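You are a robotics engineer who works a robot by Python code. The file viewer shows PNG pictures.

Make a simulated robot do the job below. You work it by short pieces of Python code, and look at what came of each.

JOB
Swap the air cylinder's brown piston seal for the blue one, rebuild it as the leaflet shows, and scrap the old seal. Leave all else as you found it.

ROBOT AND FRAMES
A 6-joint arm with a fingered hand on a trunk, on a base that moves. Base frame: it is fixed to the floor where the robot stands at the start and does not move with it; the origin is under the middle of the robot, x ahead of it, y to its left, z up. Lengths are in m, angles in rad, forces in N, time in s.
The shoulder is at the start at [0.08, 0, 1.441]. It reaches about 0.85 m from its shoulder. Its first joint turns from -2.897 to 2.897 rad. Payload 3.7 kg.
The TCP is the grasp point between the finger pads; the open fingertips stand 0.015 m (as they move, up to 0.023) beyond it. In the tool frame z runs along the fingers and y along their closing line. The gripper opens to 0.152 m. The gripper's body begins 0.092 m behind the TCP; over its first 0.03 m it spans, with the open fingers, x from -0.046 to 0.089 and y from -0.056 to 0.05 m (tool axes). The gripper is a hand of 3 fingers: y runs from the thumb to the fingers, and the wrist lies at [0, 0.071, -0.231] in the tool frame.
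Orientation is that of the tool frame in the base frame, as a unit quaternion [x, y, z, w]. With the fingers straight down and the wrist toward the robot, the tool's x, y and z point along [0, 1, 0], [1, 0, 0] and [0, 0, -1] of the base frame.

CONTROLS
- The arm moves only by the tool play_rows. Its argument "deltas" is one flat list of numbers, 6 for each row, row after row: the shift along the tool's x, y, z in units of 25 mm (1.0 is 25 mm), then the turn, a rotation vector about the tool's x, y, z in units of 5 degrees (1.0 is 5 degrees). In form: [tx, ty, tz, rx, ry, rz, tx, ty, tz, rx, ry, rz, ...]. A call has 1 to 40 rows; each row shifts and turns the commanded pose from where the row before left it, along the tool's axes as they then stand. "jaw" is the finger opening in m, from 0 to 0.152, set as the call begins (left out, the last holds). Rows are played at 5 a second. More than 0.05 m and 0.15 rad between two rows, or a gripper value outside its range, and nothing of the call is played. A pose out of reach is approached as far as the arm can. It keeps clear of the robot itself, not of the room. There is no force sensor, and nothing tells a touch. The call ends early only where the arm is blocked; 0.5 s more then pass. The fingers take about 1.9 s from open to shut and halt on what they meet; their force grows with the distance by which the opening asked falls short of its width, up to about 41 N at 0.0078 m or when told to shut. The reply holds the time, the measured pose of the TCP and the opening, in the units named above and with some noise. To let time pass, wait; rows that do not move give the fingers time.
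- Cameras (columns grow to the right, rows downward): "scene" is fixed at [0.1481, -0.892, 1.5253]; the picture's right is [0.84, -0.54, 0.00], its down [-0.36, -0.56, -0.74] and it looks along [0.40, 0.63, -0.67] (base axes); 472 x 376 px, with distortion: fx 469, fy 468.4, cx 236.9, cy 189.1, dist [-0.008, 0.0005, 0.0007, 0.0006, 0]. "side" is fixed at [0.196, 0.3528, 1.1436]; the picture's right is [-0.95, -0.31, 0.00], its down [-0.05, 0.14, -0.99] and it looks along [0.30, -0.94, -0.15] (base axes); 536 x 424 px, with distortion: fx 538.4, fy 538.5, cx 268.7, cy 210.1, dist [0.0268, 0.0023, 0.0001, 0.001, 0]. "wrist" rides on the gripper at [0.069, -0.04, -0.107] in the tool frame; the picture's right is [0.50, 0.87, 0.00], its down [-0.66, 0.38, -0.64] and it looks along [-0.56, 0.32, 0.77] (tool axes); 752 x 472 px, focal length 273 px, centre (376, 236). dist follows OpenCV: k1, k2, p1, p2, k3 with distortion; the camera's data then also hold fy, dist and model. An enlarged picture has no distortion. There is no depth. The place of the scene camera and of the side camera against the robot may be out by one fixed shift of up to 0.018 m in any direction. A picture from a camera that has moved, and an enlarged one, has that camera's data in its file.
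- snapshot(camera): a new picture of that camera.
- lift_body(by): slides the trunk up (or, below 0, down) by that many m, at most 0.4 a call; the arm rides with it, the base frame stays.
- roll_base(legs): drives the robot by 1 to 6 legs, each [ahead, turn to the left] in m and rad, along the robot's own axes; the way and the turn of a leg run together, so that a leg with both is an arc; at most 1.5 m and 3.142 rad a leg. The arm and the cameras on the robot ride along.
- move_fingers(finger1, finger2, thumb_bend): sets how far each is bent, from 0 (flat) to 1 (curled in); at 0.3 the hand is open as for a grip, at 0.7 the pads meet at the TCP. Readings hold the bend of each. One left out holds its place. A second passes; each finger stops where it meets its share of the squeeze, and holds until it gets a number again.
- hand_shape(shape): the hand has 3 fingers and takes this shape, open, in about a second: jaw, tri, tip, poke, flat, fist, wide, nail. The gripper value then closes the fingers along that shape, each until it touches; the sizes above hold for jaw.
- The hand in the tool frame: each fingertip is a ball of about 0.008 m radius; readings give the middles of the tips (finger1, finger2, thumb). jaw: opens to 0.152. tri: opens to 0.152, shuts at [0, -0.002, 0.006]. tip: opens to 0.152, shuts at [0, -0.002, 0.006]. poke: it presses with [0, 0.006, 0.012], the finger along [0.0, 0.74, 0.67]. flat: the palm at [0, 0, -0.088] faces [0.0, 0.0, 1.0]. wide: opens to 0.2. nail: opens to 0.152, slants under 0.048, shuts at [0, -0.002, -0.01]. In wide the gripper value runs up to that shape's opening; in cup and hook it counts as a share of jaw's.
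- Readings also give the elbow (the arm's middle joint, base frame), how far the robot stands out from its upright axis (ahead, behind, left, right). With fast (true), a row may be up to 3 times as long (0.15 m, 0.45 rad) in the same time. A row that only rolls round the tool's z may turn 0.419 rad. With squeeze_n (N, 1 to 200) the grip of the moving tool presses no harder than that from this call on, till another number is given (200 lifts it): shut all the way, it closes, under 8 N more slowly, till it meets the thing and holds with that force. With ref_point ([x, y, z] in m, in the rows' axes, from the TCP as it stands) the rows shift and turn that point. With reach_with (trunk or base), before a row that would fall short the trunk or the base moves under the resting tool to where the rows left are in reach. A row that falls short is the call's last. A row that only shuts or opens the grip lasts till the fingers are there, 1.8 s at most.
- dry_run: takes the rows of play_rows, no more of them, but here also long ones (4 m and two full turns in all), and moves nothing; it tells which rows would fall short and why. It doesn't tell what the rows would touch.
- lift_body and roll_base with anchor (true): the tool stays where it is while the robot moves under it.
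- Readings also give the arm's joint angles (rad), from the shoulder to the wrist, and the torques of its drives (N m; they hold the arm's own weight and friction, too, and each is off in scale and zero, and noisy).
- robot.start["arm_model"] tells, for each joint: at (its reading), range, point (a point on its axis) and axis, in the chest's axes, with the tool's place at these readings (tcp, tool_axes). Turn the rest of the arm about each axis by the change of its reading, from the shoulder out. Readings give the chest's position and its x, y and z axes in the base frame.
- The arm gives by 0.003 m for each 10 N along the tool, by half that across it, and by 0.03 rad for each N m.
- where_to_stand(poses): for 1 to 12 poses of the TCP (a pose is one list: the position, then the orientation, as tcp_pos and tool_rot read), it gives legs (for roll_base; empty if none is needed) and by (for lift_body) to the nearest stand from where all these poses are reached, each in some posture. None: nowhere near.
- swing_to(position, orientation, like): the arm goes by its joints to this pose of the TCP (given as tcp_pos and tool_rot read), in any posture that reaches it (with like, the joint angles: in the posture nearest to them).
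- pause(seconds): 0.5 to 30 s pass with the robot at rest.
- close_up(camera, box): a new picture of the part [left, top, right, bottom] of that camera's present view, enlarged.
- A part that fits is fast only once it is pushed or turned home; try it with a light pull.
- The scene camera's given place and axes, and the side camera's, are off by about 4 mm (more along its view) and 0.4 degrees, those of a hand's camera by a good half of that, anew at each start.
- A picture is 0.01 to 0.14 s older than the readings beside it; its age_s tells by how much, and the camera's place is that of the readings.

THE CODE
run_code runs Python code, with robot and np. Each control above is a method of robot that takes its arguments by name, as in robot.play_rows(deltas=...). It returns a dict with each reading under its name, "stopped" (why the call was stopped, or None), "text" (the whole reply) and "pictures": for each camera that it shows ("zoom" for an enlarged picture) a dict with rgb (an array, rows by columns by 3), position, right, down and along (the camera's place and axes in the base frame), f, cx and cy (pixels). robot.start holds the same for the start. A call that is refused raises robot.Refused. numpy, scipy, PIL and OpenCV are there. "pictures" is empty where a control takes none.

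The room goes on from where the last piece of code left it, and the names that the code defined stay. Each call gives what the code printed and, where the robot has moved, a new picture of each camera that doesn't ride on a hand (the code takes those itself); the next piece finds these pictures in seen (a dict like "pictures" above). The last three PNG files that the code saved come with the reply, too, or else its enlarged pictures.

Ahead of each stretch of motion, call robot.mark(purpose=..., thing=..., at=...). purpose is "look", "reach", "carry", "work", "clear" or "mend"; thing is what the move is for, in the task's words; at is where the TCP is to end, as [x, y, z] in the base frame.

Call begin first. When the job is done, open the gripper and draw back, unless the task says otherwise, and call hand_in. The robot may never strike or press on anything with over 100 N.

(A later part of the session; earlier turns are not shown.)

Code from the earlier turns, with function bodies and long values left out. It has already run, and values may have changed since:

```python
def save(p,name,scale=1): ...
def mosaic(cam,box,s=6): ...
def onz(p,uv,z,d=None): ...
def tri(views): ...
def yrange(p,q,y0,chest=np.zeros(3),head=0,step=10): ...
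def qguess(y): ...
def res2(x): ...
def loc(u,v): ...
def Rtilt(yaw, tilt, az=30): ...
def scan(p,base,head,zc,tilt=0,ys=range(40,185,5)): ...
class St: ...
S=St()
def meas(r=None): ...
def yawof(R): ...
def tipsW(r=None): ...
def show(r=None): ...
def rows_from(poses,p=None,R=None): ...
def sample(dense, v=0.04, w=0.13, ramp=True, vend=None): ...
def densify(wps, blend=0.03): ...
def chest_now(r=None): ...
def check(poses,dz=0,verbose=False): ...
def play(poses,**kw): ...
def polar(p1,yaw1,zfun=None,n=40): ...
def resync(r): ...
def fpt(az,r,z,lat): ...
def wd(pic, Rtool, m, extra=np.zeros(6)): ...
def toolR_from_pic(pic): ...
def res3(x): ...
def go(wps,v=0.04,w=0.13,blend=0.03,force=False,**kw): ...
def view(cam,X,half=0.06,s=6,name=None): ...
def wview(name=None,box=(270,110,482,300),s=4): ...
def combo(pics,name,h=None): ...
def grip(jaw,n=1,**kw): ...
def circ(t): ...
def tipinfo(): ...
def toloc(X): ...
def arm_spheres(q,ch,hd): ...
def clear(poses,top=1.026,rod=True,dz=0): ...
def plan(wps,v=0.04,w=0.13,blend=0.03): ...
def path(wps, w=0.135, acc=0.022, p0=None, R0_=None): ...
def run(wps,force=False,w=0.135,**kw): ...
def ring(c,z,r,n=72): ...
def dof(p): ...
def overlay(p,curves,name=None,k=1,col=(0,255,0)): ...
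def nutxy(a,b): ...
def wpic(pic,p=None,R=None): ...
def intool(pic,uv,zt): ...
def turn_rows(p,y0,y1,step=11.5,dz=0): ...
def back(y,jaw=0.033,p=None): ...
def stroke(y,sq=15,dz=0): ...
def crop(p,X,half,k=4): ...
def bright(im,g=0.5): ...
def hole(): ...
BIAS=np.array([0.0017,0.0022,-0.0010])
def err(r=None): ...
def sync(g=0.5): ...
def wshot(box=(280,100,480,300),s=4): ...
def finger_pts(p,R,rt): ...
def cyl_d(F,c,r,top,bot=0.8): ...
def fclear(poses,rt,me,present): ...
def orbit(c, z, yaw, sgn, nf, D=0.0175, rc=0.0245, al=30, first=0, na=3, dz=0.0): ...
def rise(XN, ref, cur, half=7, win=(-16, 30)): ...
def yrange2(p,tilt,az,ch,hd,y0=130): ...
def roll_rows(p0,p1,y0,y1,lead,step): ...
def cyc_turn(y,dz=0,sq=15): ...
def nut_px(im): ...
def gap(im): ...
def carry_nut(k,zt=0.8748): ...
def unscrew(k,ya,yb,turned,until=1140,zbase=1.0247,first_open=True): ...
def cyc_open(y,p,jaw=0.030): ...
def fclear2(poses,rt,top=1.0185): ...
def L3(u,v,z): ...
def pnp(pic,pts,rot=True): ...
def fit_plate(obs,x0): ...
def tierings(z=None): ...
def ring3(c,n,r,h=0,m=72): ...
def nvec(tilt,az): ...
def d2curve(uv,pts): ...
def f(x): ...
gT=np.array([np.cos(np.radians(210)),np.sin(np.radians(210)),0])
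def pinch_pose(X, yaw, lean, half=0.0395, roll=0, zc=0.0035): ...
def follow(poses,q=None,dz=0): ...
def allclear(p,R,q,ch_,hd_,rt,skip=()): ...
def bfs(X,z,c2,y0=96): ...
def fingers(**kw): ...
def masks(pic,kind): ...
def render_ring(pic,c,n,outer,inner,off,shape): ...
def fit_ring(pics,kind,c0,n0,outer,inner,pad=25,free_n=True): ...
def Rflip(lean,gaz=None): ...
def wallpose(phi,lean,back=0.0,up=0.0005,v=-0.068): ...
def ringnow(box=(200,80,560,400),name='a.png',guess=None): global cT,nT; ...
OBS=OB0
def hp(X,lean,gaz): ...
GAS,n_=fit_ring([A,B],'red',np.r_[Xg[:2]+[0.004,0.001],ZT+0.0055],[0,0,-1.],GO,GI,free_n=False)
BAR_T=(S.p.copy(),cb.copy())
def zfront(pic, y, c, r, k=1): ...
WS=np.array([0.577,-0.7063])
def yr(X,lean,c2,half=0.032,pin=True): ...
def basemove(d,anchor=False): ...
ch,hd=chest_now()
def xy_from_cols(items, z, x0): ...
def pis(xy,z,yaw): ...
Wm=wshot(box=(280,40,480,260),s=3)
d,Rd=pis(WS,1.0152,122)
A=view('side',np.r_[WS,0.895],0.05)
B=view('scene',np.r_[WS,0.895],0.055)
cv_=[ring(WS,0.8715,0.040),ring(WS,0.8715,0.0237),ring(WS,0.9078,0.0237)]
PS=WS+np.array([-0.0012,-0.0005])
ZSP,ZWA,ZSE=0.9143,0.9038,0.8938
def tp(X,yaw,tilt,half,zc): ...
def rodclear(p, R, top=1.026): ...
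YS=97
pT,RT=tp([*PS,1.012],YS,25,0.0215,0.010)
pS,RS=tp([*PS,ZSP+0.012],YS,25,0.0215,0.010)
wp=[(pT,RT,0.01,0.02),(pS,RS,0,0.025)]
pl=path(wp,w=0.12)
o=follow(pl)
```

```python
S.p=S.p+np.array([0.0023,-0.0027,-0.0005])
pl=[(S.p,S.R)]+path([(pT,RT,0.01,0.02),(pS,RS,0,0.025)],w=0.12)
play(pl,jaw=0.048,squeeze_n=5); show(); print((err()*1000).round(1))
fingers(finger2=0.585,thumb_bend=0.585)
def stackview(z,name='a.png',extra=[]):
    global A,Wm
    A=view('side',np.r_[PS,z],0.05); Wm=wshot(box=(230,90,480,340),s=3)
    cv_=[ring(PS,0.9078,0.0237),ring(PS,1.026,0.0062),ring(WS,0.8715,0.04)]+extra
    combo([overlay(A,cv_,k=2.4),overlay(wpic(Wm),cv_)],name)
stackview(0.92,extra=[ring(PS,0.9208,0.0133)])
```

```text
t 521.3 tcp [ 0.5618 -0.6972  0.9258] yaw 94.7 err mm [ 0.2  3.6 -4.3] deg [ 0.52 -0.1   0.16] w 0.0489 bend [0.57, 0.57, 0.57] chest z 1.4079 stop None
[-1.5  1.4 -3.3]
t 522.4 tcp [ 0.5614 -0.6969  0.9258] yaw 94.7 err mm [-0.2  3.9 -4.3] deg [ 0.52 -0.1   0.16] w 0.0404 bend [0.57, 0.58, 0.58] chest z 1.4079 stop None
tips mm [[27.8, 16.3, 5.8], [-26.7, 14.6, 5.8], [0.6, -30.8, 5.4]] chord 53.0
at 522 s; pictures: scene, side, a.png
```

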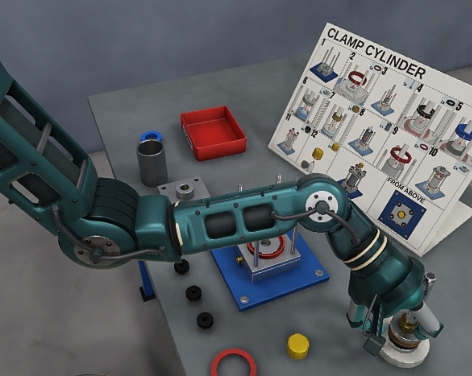

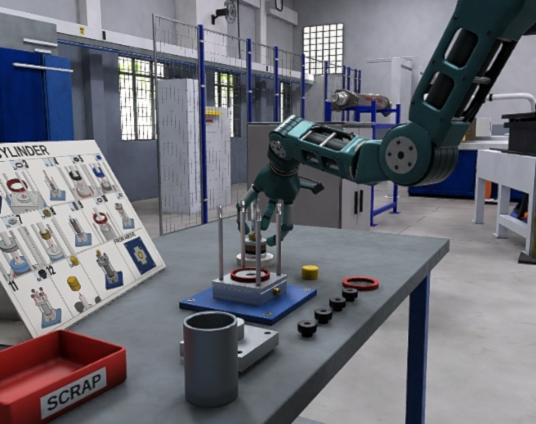

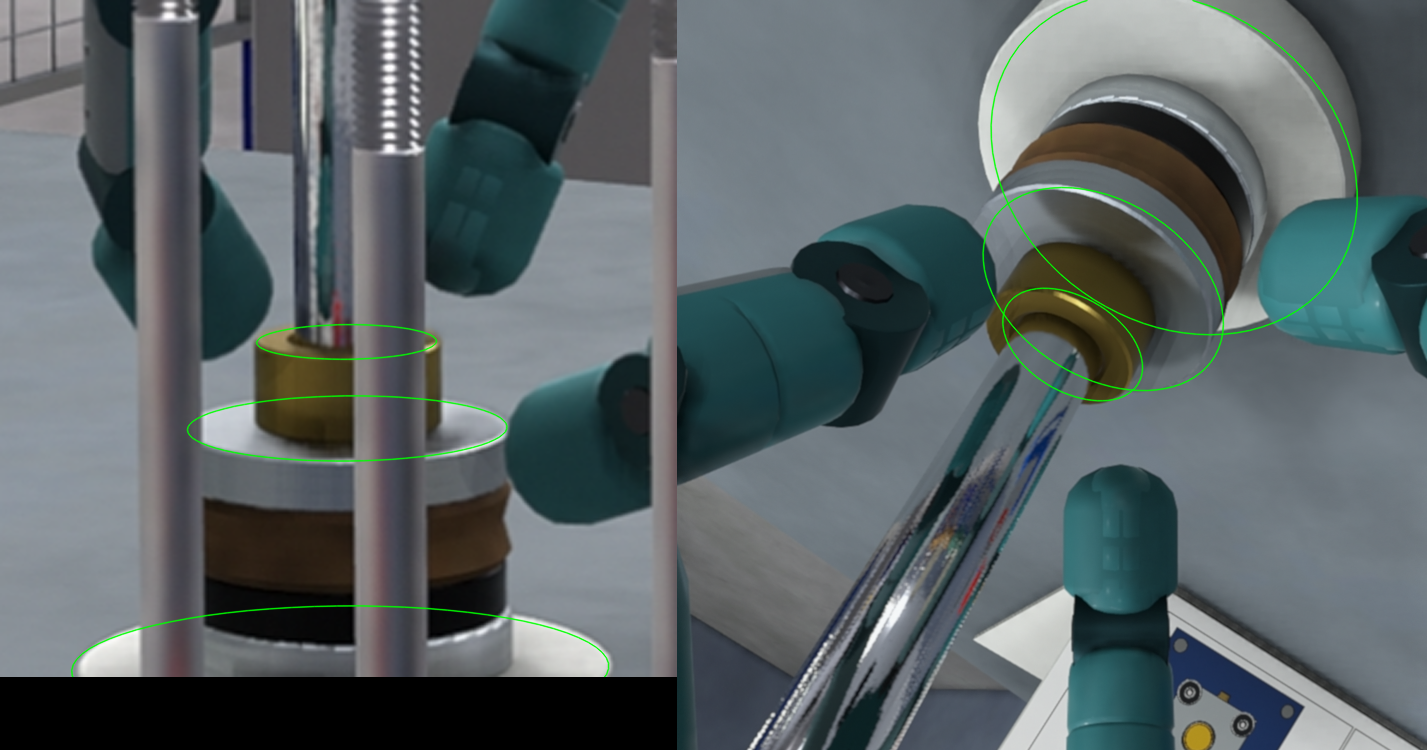

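```python
def tipcircles(pic,p=None,R=None):
    p=S.p if p is None else p; R=S.R if R is None else R; out=[]
    for t in np.array(S.r['fingertips']):
        X=p+R@t; n=X-np.array(pic['position']); out.append(ring3(X,n,0.008))
    return out
B=view('scene',np.r_[PS,0.925],0.055)
combo([overlay(A,tipcircles(A),k=2.4),overlay(B,tipcircles(B)+[ring(PS,0.9208,0.0133),ring(PS,0.9078,0.0237)],k=1.6)],'a.png')
print('spacer top in tool by wrist',onz(wpic(Wm),(1062-677,343),0.9208)-np.r_[PS,0.9208])
```

```text
spacer top in tool by wrist [ 0.00056022 -0.00167358  0.        ]
at 522 s; pictures: a.png
```

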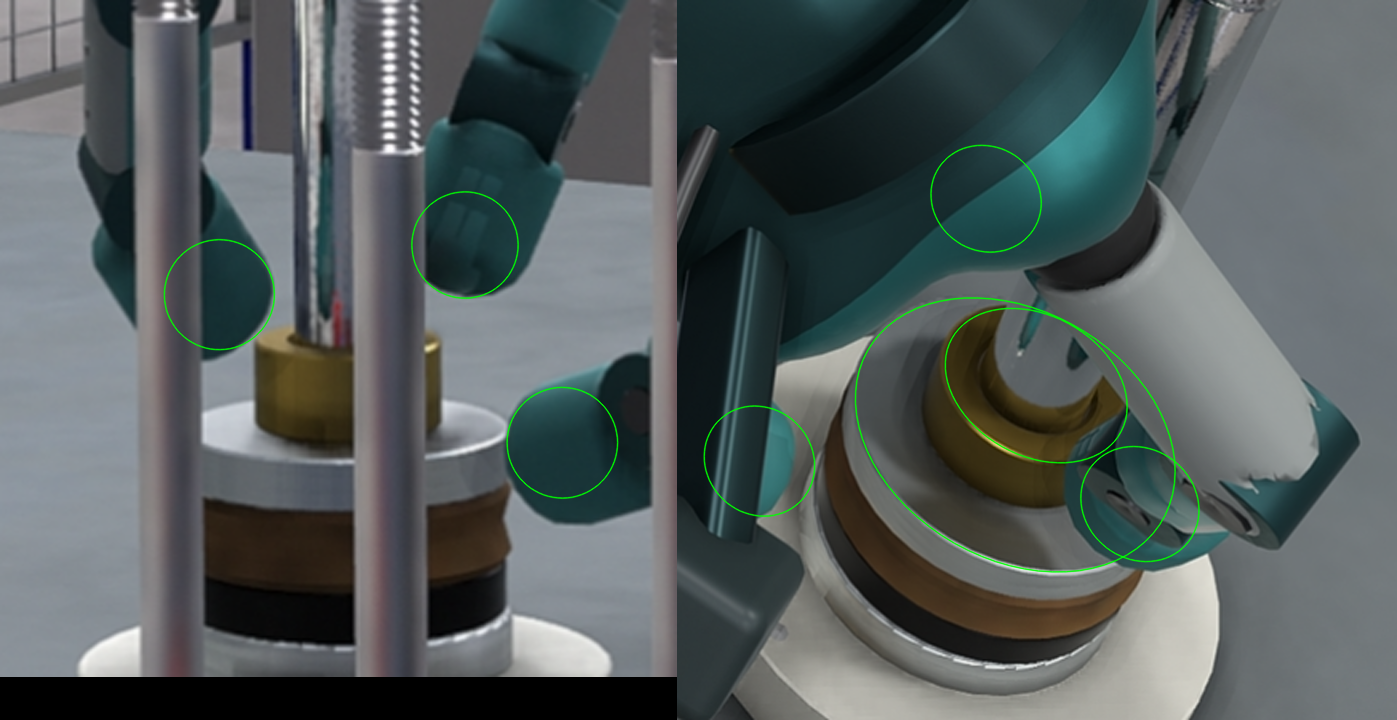

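```python
S.p=S.p+np.array([-0.0004,0.0014,-0.0012])
pS,RS=tp([*PS,0.9165],YS,25,0.0205,0.006); print('rod clearance',round(rodclear(pS,RS)*1000,1),{k:round(v*1000) for k,v in allclear(pS,RS,follow([(pS,RS)])[0][0],ch,hd,0.031).items() if v<0.06})
run([(pS,RS,0,0.006)]); print((err()*1000).round(1))
A=view('side',np.r_[PS,0.915],0.05); Wm=wshot(box=(230,90,480,340),s=3); A0=overlay(A,tipcircles(A),k=2)
combo([A0,overlay(wpic(Wm),[ring(PS,0.9208,0.0133),ring(PS,0.9078,0.0237)])],'a.png')
```

```text
rod clearance 5.9 {'white': 17, 'cyl': 41, 'stack': 2, 'table': 32}
t 523.2 tcp [ 0.565  -0.6997  0.9156] yaw 94.7 err mm [ 1.4  1.9 -1.3] deg [ 0.52 -0.1   0.16] w 0.0404 bend [0.57, 0.58, 0.58] chest z 1.4079 stop None
[-0.3 -0.3 -0.3]
at 523 s; pictures: scene, side, a.png
```

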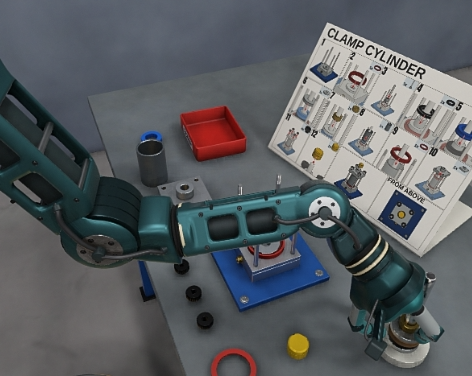

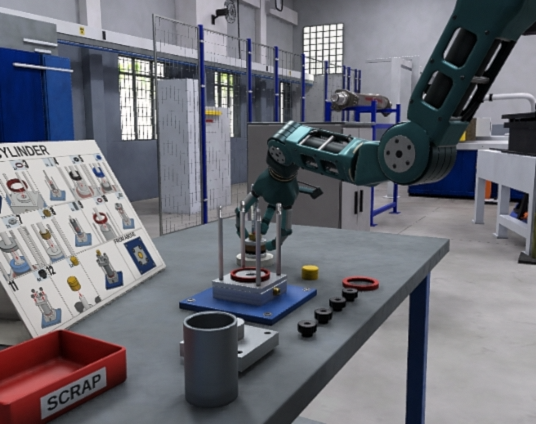

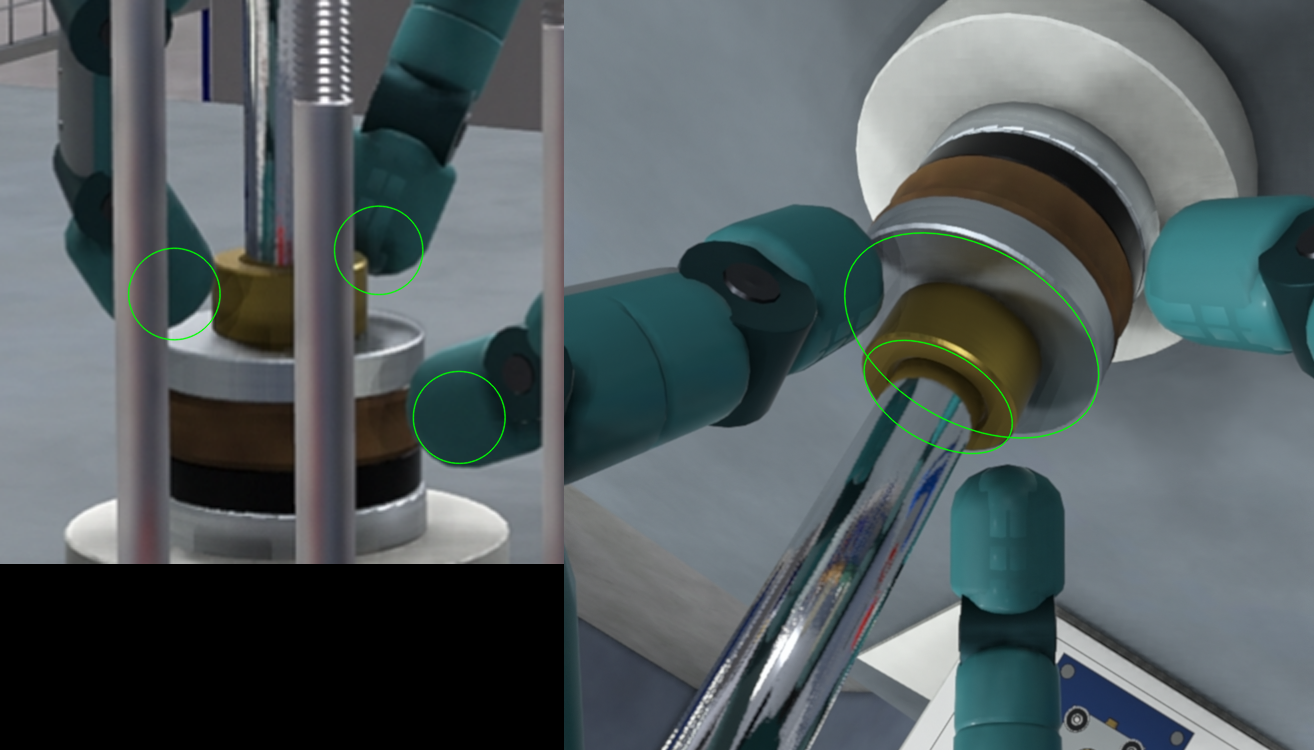

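```python
S.p=S.p+np.array([0.0009,0.0004,0.0024])
run([(pS,RS,0,0.004)])
SPT=np.r_[loc(-0.04,-0.265),0.865]
robot.mark(purpose='carry',thing='brass spacer',at=SPT.tolist())
fingers(finger2=0.68,thumb_bend=0.68)
A=view('side',np.r_[PS,0.915],0.05); A0=overlay(A,tipcircles(A),k=2)
run([(S.p+[0,0,0.016],S.R,0,0.006)]); print((np.array(S.r['fingertips'])*1000).round(1).tolist())
A=view('side',np.r_[PS,0.915],0.05); Wm=wshot(box=(230,90,480,340),s=2)
combo([A0,overlay(A,tipcircles(A),k=2),Wm],'a.png')
```

```text
t 523.7 tcp [ 0.5644 -0.7     0.9133] yaw 94.7 err mm [ 0.8  1.6 -3.6] deg [ 0.52 -0.1   0.16] w 0.0404 bend [0.57, 0.58, 0.58] chest z 1.4079 stop None
t 525.5 tcp [ 0.5641 -0.7002  0.9137] yaw 94.7 err mm [ 0.5  1.4 -3.2] deg [ 0.51 -0.23  0.17] w 0.035 bend [0.57, 0.61, 0.63] chest z 1.4076 stop None
tips mm [[27.8, 16.3, 5.8], [-20.1, 12.0, 7.3], [0.2, -25.0, 8.4]] chord 42.2
t 526.6 tcp [ 0.5666 -0.701   0.9277] yaw 94.9 err mm [ 3.   0.6 -5.2] deg [ 0.49 -0.09  0.27] w 0.0334 bend [0.57, 0.62, 0.64] chest z 1.4077 stop None
[[27.8, 16.3, 5.8], [-20.2, 12.1, 6.0], [0.1, -22.4, 8.2]]
at 527 s; pictures: scene, side, a.png
```

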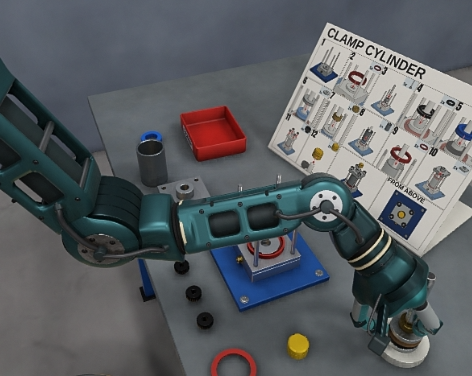

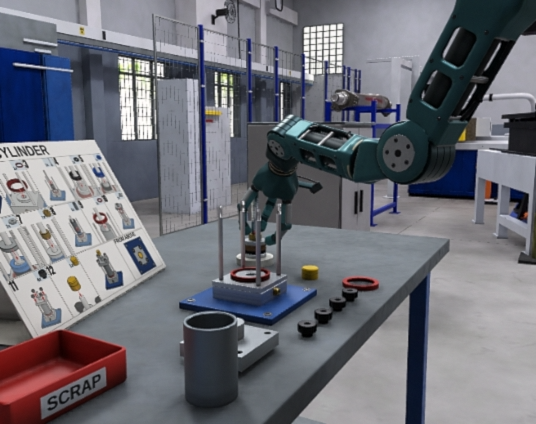

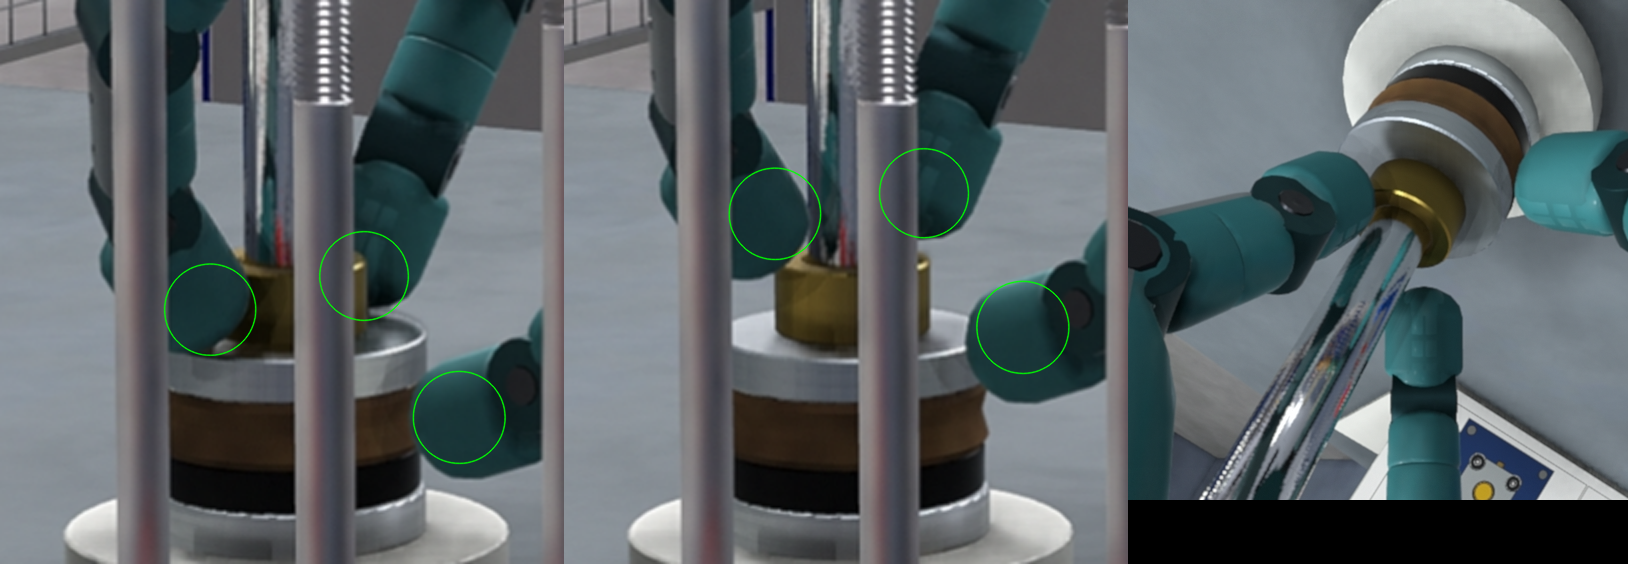

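```python
stackview(0.92)
print(S.p,yawof(S.R),pS,PS,BIAS)
print(S.r['text'])
Sc=view('scene',np.r_[PS,0.93],0.09); save(Sc,'b.png')
```

```text
[ 0.56359153 -0.70161781  0.93293573] 94.62113034755785 [ 0.56359153 -0.70161781  0.91693573] [ 0.5758 -0.7068] [ 0.0017  0.0022 -0.001 ]
time_s: 526.6
tcp_pos: [0.5666, -0.701, 0.9277]
tool_rot: [-0.061, 0.975, -0.092, 0.195]
gripper_width: 0.0334
shape: fingers
bend: [0.57, 0.62, 0.64]
fingertips: [[0.0278, 0.0163, 0.0058], [-0.0202, 0.0121, 0.006], [0.0001, -0.0224, 0.0082]]
joint angles: [0.192, 0.372, 0.0, 1.405, -0.609, -0.997, -1.934]
joint torques: [0.65, 13.3, -0.27, 5.51, -0.37, 0.81, 0.17]
elbow: [0.2404, -0.4665, 1.104]
joints allow a turn about the tool's z of: [5.411, -0.698]
trunk travel left (down, up): [-0.768, 0.072]
robot x, y, heading: [0.0296, -0.3665, -0.316]
stands out: [0.648, 0.268, 0.304, 0.304]
chest position: [0.0287, -0.3652, 1.4077]
chest axes: [[0.9497, -0.3131, -0.0001], [0.3131, 0.9497, -0.0001], [0.0001, 0.0, 1.0]]
at 527 s; pictures: a.png, b.png
```

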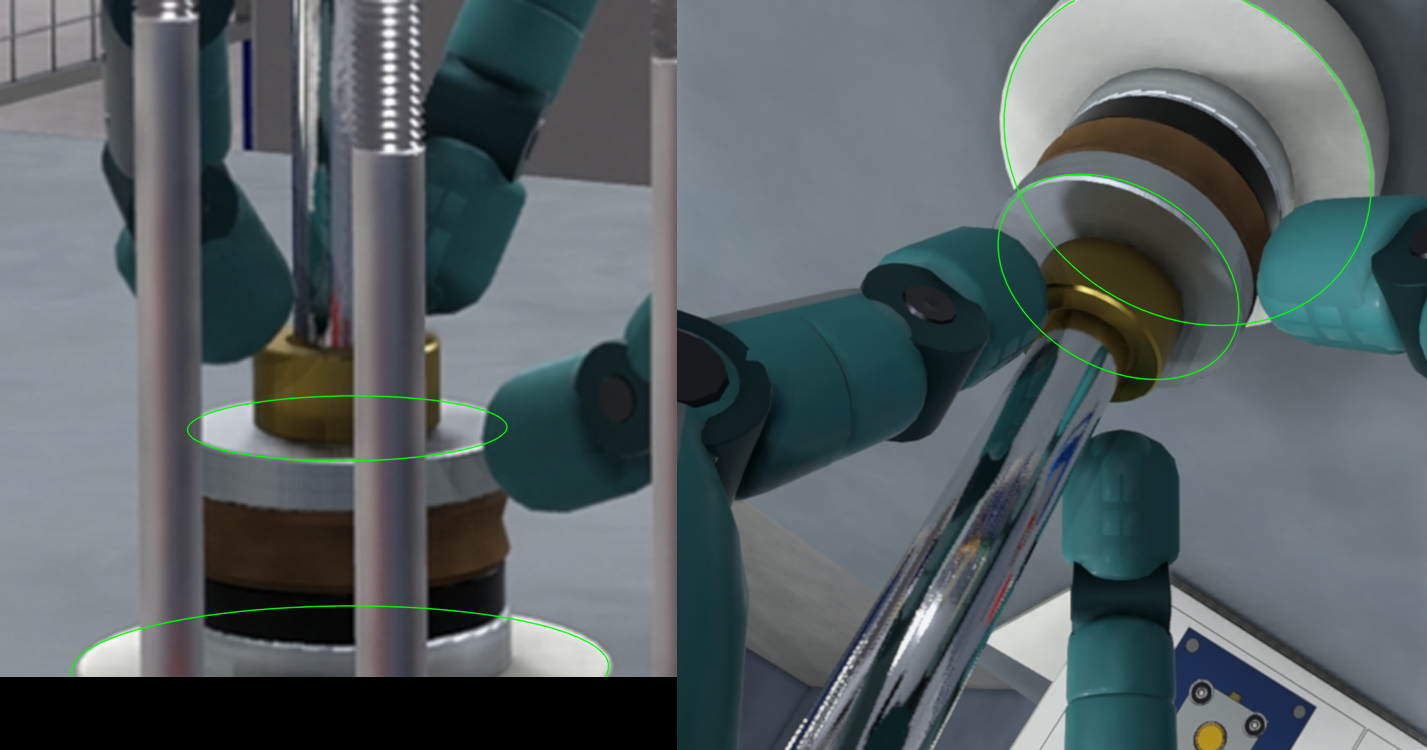

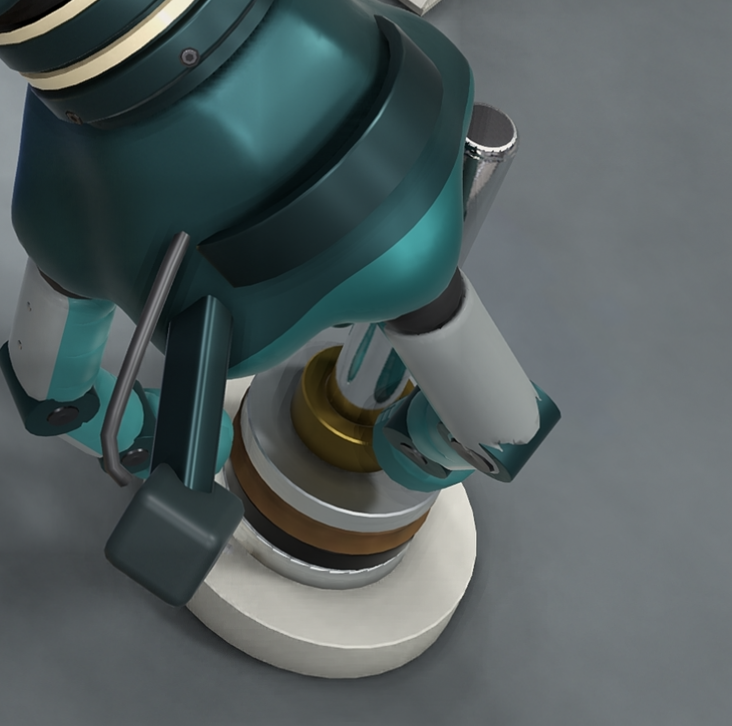

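```python
for p,R,r in S.log[-6:]:
    print(r['time_s'],p.round(4),((np.array(r['tcp_pos'])-BIAS-p)*1000).round(1),r['bend'],r['fingertips'])
```

```text
517.1 [ 0.5733 -0.7066  1.0152] [ 1.3 -4.3 -0.8] [0.67, 0.69, 0.67] [[0.0117, 0.0068, 0.0064], [-0.0103, 0.0062, 0.0047], [0.0003, -0.0133, 0.0045]]
517.8 [ 0.5733 -0.7066  1.0142] [ 1.8 -4.3 -0. ] [0.67, 0.69, 0.67] [[0.0117, 0.0068, 0.0064], [-0.0103, 0.0062, 0.0047], [0.0003, -0.0133, 0.0045]]
521.3 [ 0.5616 -0.7008  0.9301] [-1.5  1.4 -3.3] [0.57, 0.57, 0.57] [[0.0278, 0.0163, 0.0058], [-0.029, 0.0178, 0.0057], [-0.0001, -0.0316, 0.0062]]
523.2 [ 0.5636 -0.7016  0.9169] [-0.3 -0.3 -0.3] [0.57, 0.58, 0.58] [[0.0278, 0.0163, 0.0058], [-0.0267, 0.0146, 0.0058], [0.0006, -0.0308, 0.0054]]
523.7 [ 0.5636 -0.7016  0.9169] [-0.9 -0.6 -2.6] [0.57, 0.58, 0.58] [[0.0278, 0.0163, 0.0058], [-0.0267, 0.0146, 0.0058], [0.0006, -0.0308, 0.0054]]
526.6 [ 0.5636 -0.7016  0.9329] [ 1.3 -1.6 -4.2] [0.57, 0.62, 0.64] [[0.0278, 0.0163, 0.0058], [-0.0202, 0.0121, 0.006], [0.0001, -0.0224, 0.0082]]
at 527 s; pictures: none, as the robot has not moved
```

```python
robot.mark(purpose='mend',thing='brass spacer',at=[float(pS[0]),float(pS[1]),0.922])
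fingers(finger2=0.59,thumb_bend=0.59)
p=pS+[0.0,0.0,0.005]
run([(p,RS,0,0.005)],squeeze_n=10)
stackview(0.92)
```

```text
t 527.6 tcp [ 0.5662 -0.7014  0.9275] yaw 94.7 err mm [ 2.6  0.2 -5.4] deg [ 0.52 -0.1   0.16] w 0.0387 bend [0.57, 0.6, 0.59] chest z 1.4077 stop None
tips mm [[27.8, 16.3, 5.8], [-24.2, 14.5, 6.0], [-0.1, -28.5, 6.3]] chord 49.3
t 528.5 tcp [ 0.5651 -0.7003  0.9175] yaw 94.7 err mm [ 1.5  1.3 -4.4] deg [ 0.52 -0.1   0.16] w 0.039 bend [0.57, 0.59, 0.59] chest z 1.4077 stop None
at 529 s; pictures: scene, side, a.png
```

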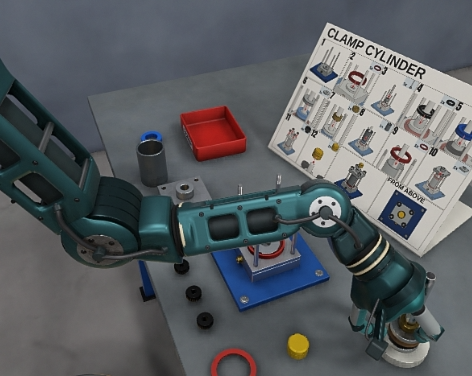

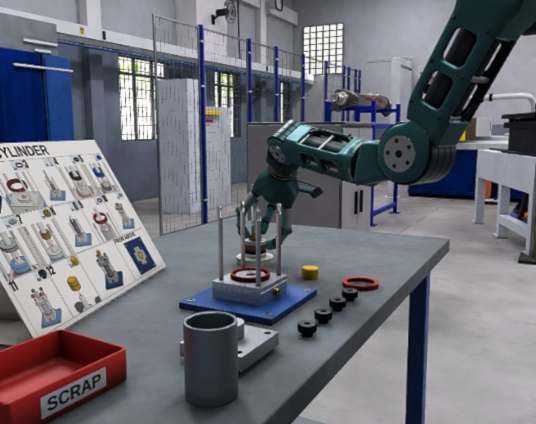

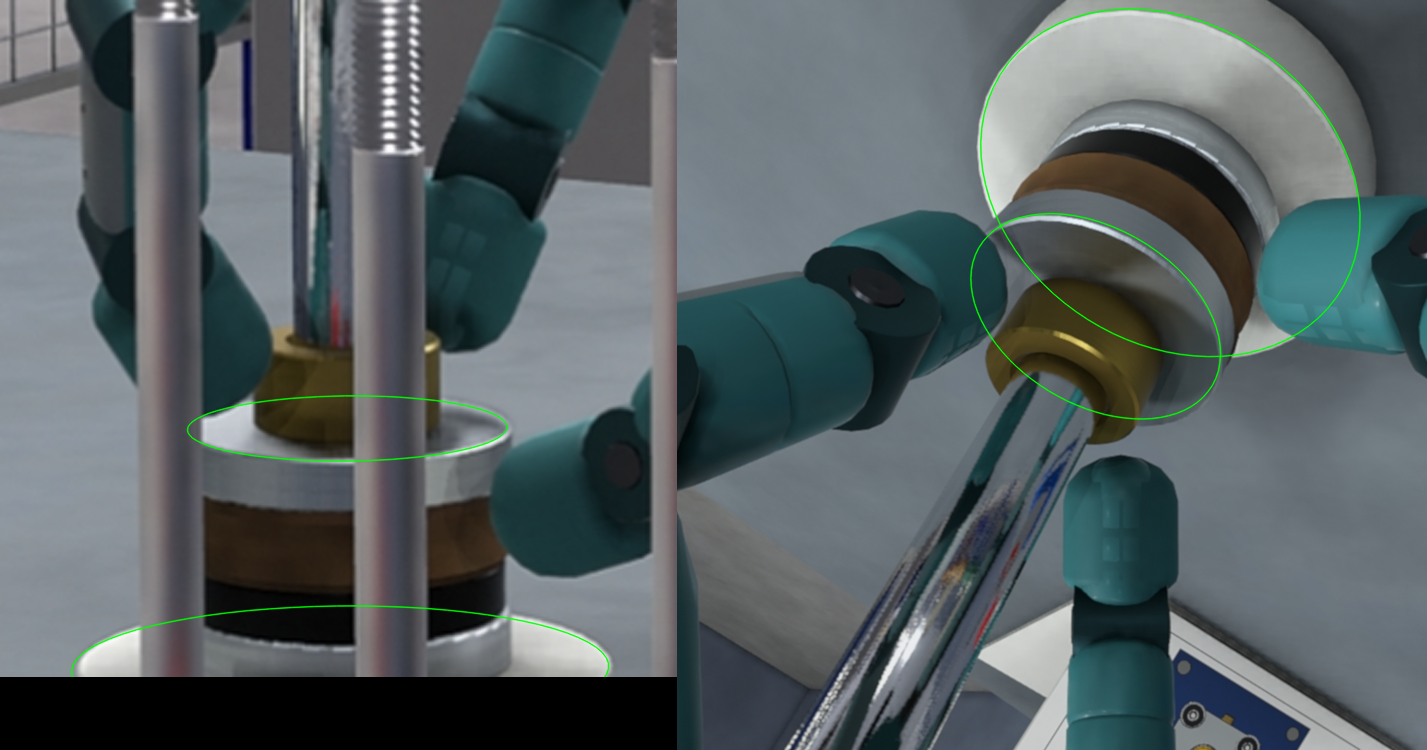

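```python
run([(S.p+[0,0,-0.002],RS,0,0.004)],squeeze_n=10)
fingers(finger2=0.70,thumb_bend=0.70)
stackview(0.92)
```

```text
t 529.1 tcp [ 0.5659 -0.6998  0.9154] yaw 94.7 err mm [ 2.3  1.8 -4.5] deg [ 0.52 -0.1   0.16] w 0.039 bend [0.57, 0.59, 0.59] chest z 1.4077 stop None
t 530.4 tcp [ 0.5649 -0.7017  0.9176] yaw 94.5 err mm [ 1.3 -0.1 -2.3] deg [ 0.34 -0.13 -0.11] w 0.0347 bend [0.57, 0.61, 0.65] chest z 1.407 stop None
tips mm [[27.8, 16.3, 5.8], [-20.1, 12.3, 8.8], [0.3, -24.4, 10.1]] chord 42.0
at 530 s; pictures: scene, side, a.png
```

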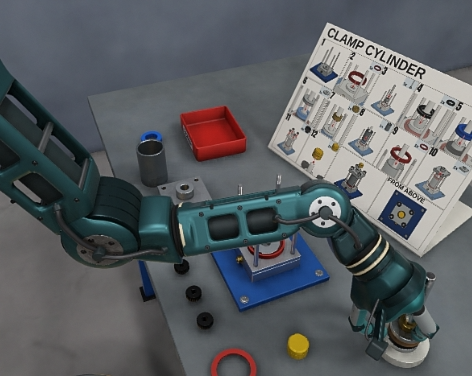

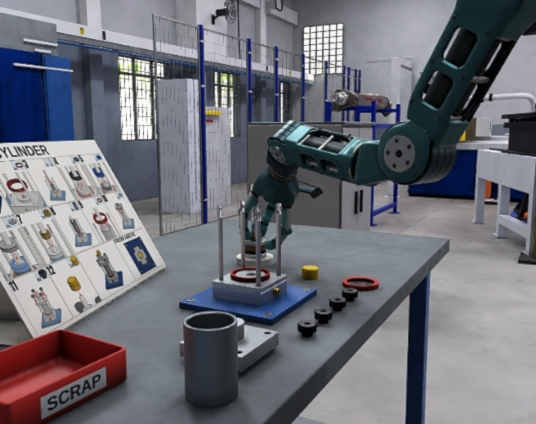

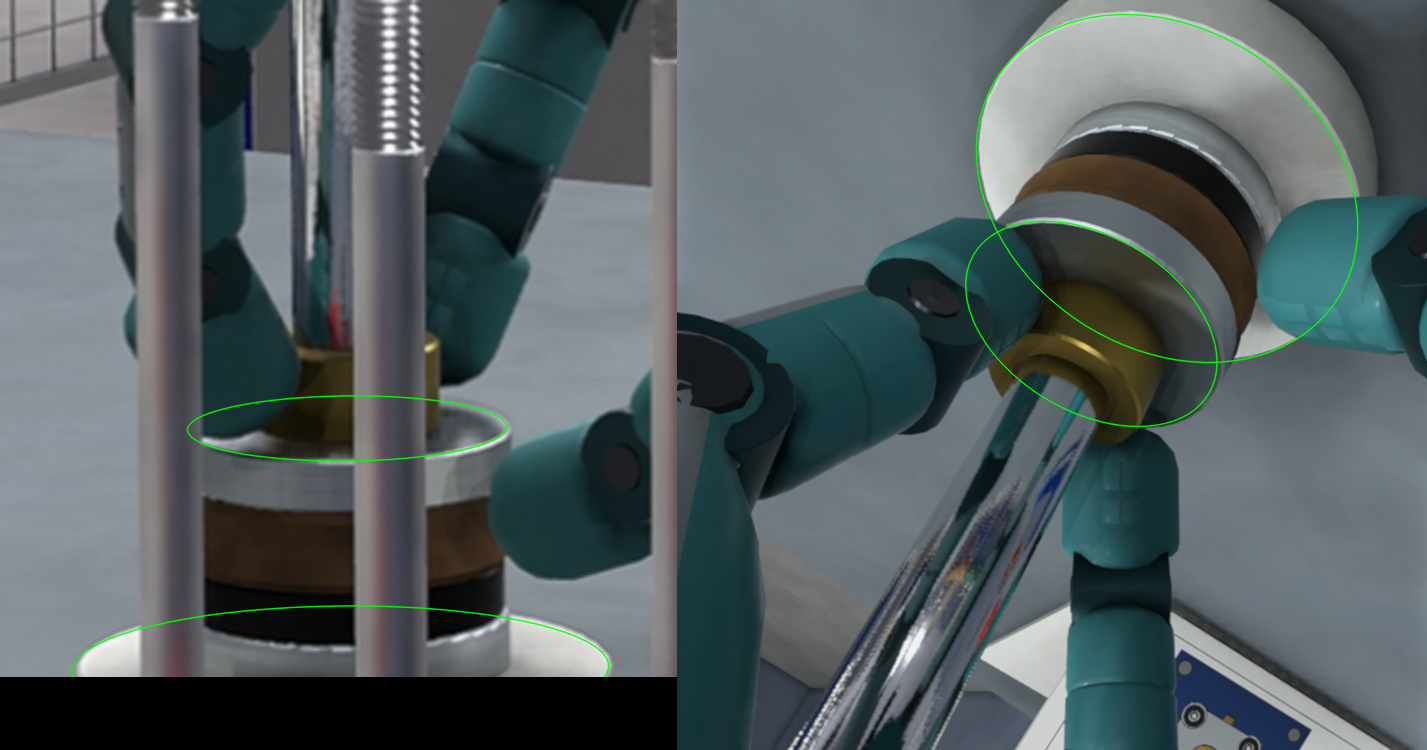

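```python
robot.mark(purpose='carry',thing='brass spacer',at=[float(S.p[0]),float(S.p[1]),1.05])
run([(S.p+[0,0,0.012],RS,0,0.005)])
print(S.r['fingertips'],S.r['joint torques'])
stackview(0.92)
```

```text
t 531.5 tcp [ 0.5641 -0.7005  0.9284] yaw 94.7 err mm [ 0.5  1.1 -3.5] deg [0.4  0.01 0.12] w 0.0267 bend [0.57, 0.63, 0.69] chest z 1.407 stop None
[[0.0278, 0.0163, 0.0058], [-0.0182, 0.0097, 0.0094], [0.0008, -0.0139, 0.0083]] [0.0, 12.03, -0.15, 5.4, 0.01, 0.86, 0.21]
at 532 s; pictures: scene, side, a.png
```

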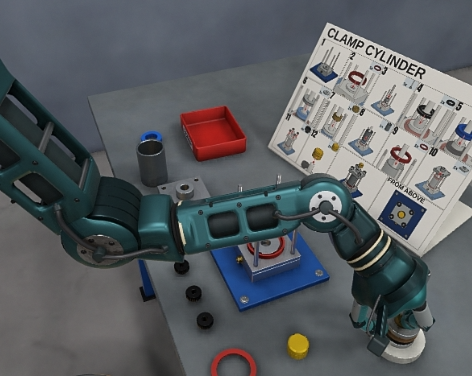

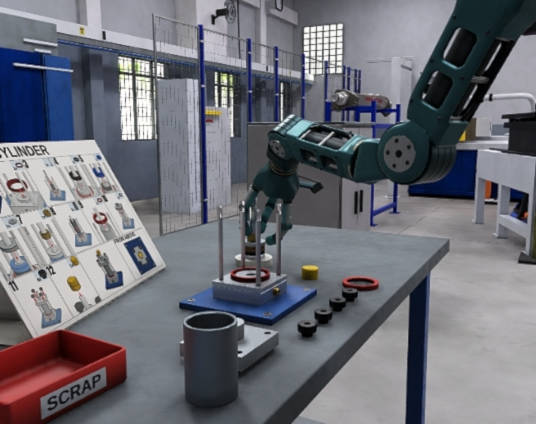

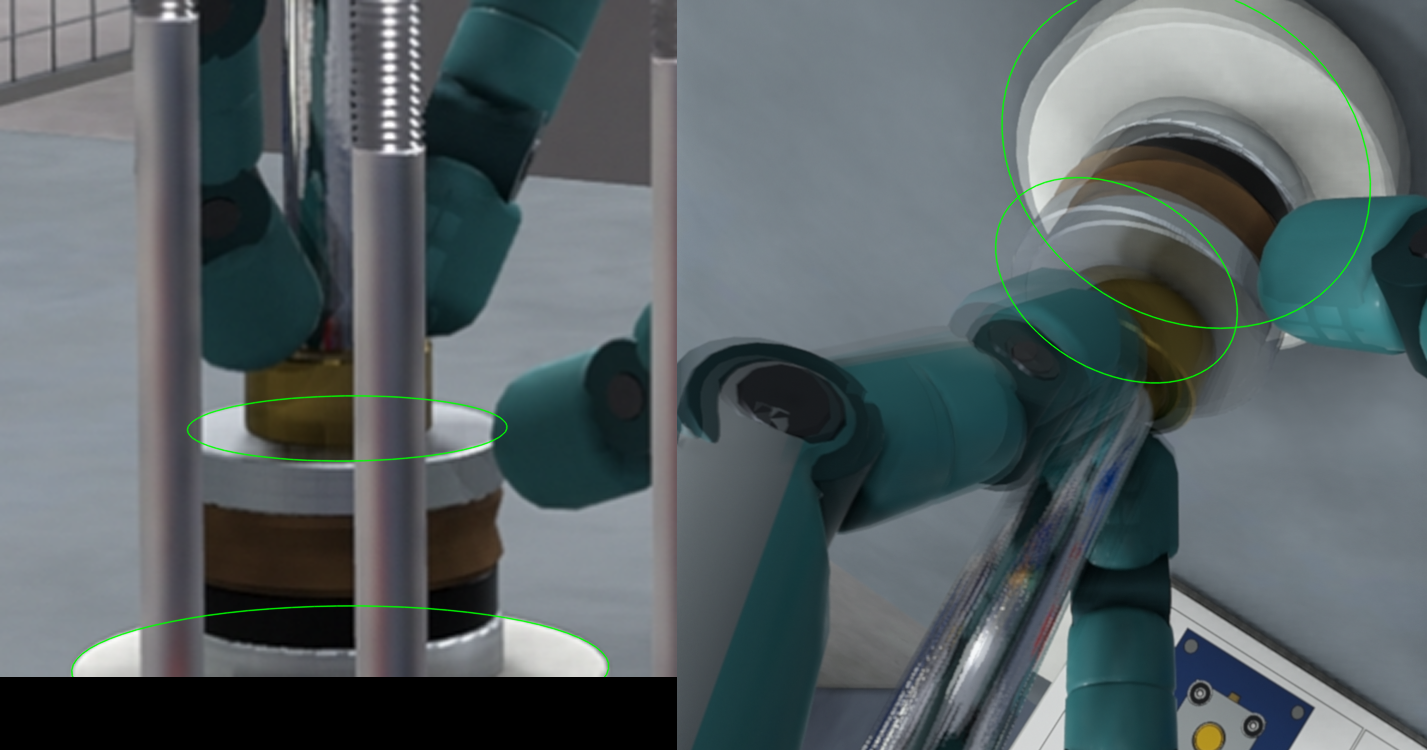

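```python
stackview(0.92)
Sc=view('scene',np.r_[PS,0.90],0.09); overlay(Sc,[ring(WS,0.8715,0.04)],'b.png')
r=robot.snapshot(camera='wrist'); print(r['text'])
```

```text
taken
at 532 s; pictures: a.png, b.png
```

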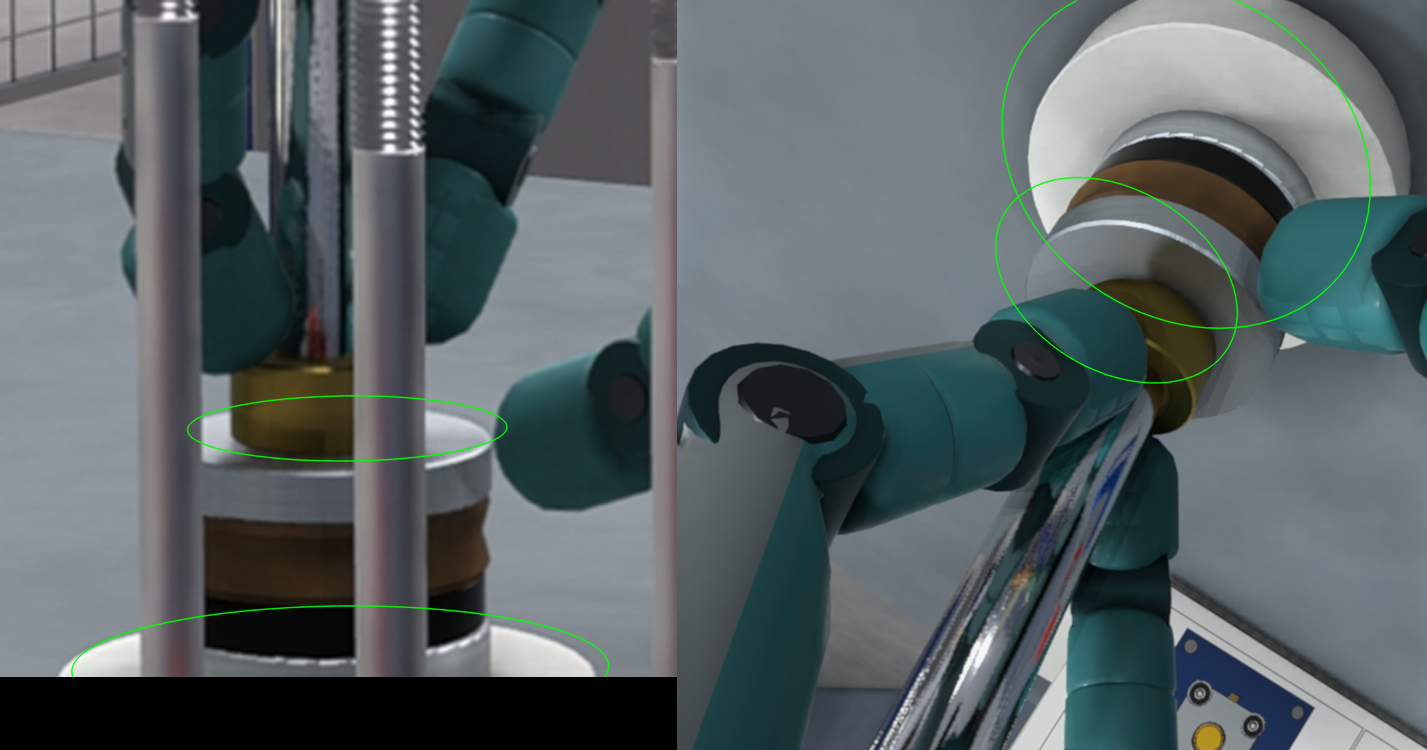

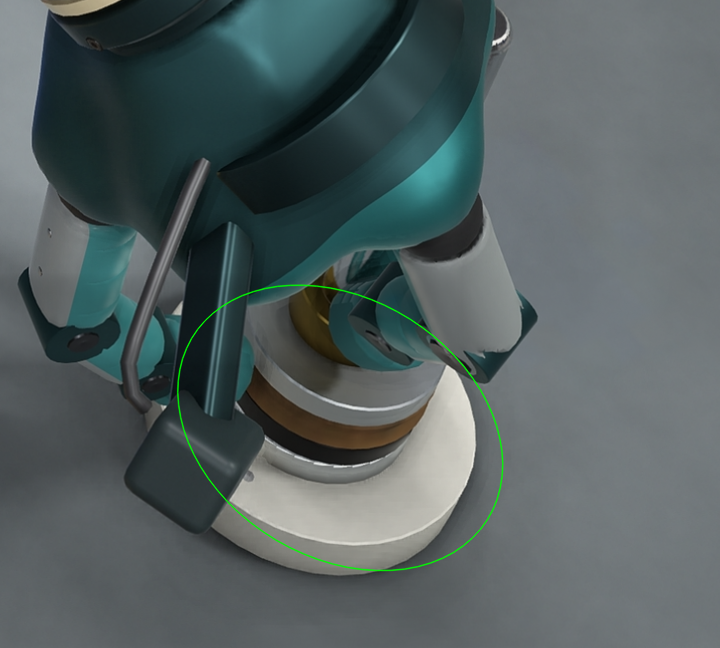

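```python
L=mosaic('scene',[265,20,472,260],6); save(L,'a.png')
L2=mosaic('side',[0,140,165,340],6); save(L2,'b.png')
```

```text
at 532 s; pictures: a.png, b.png
```

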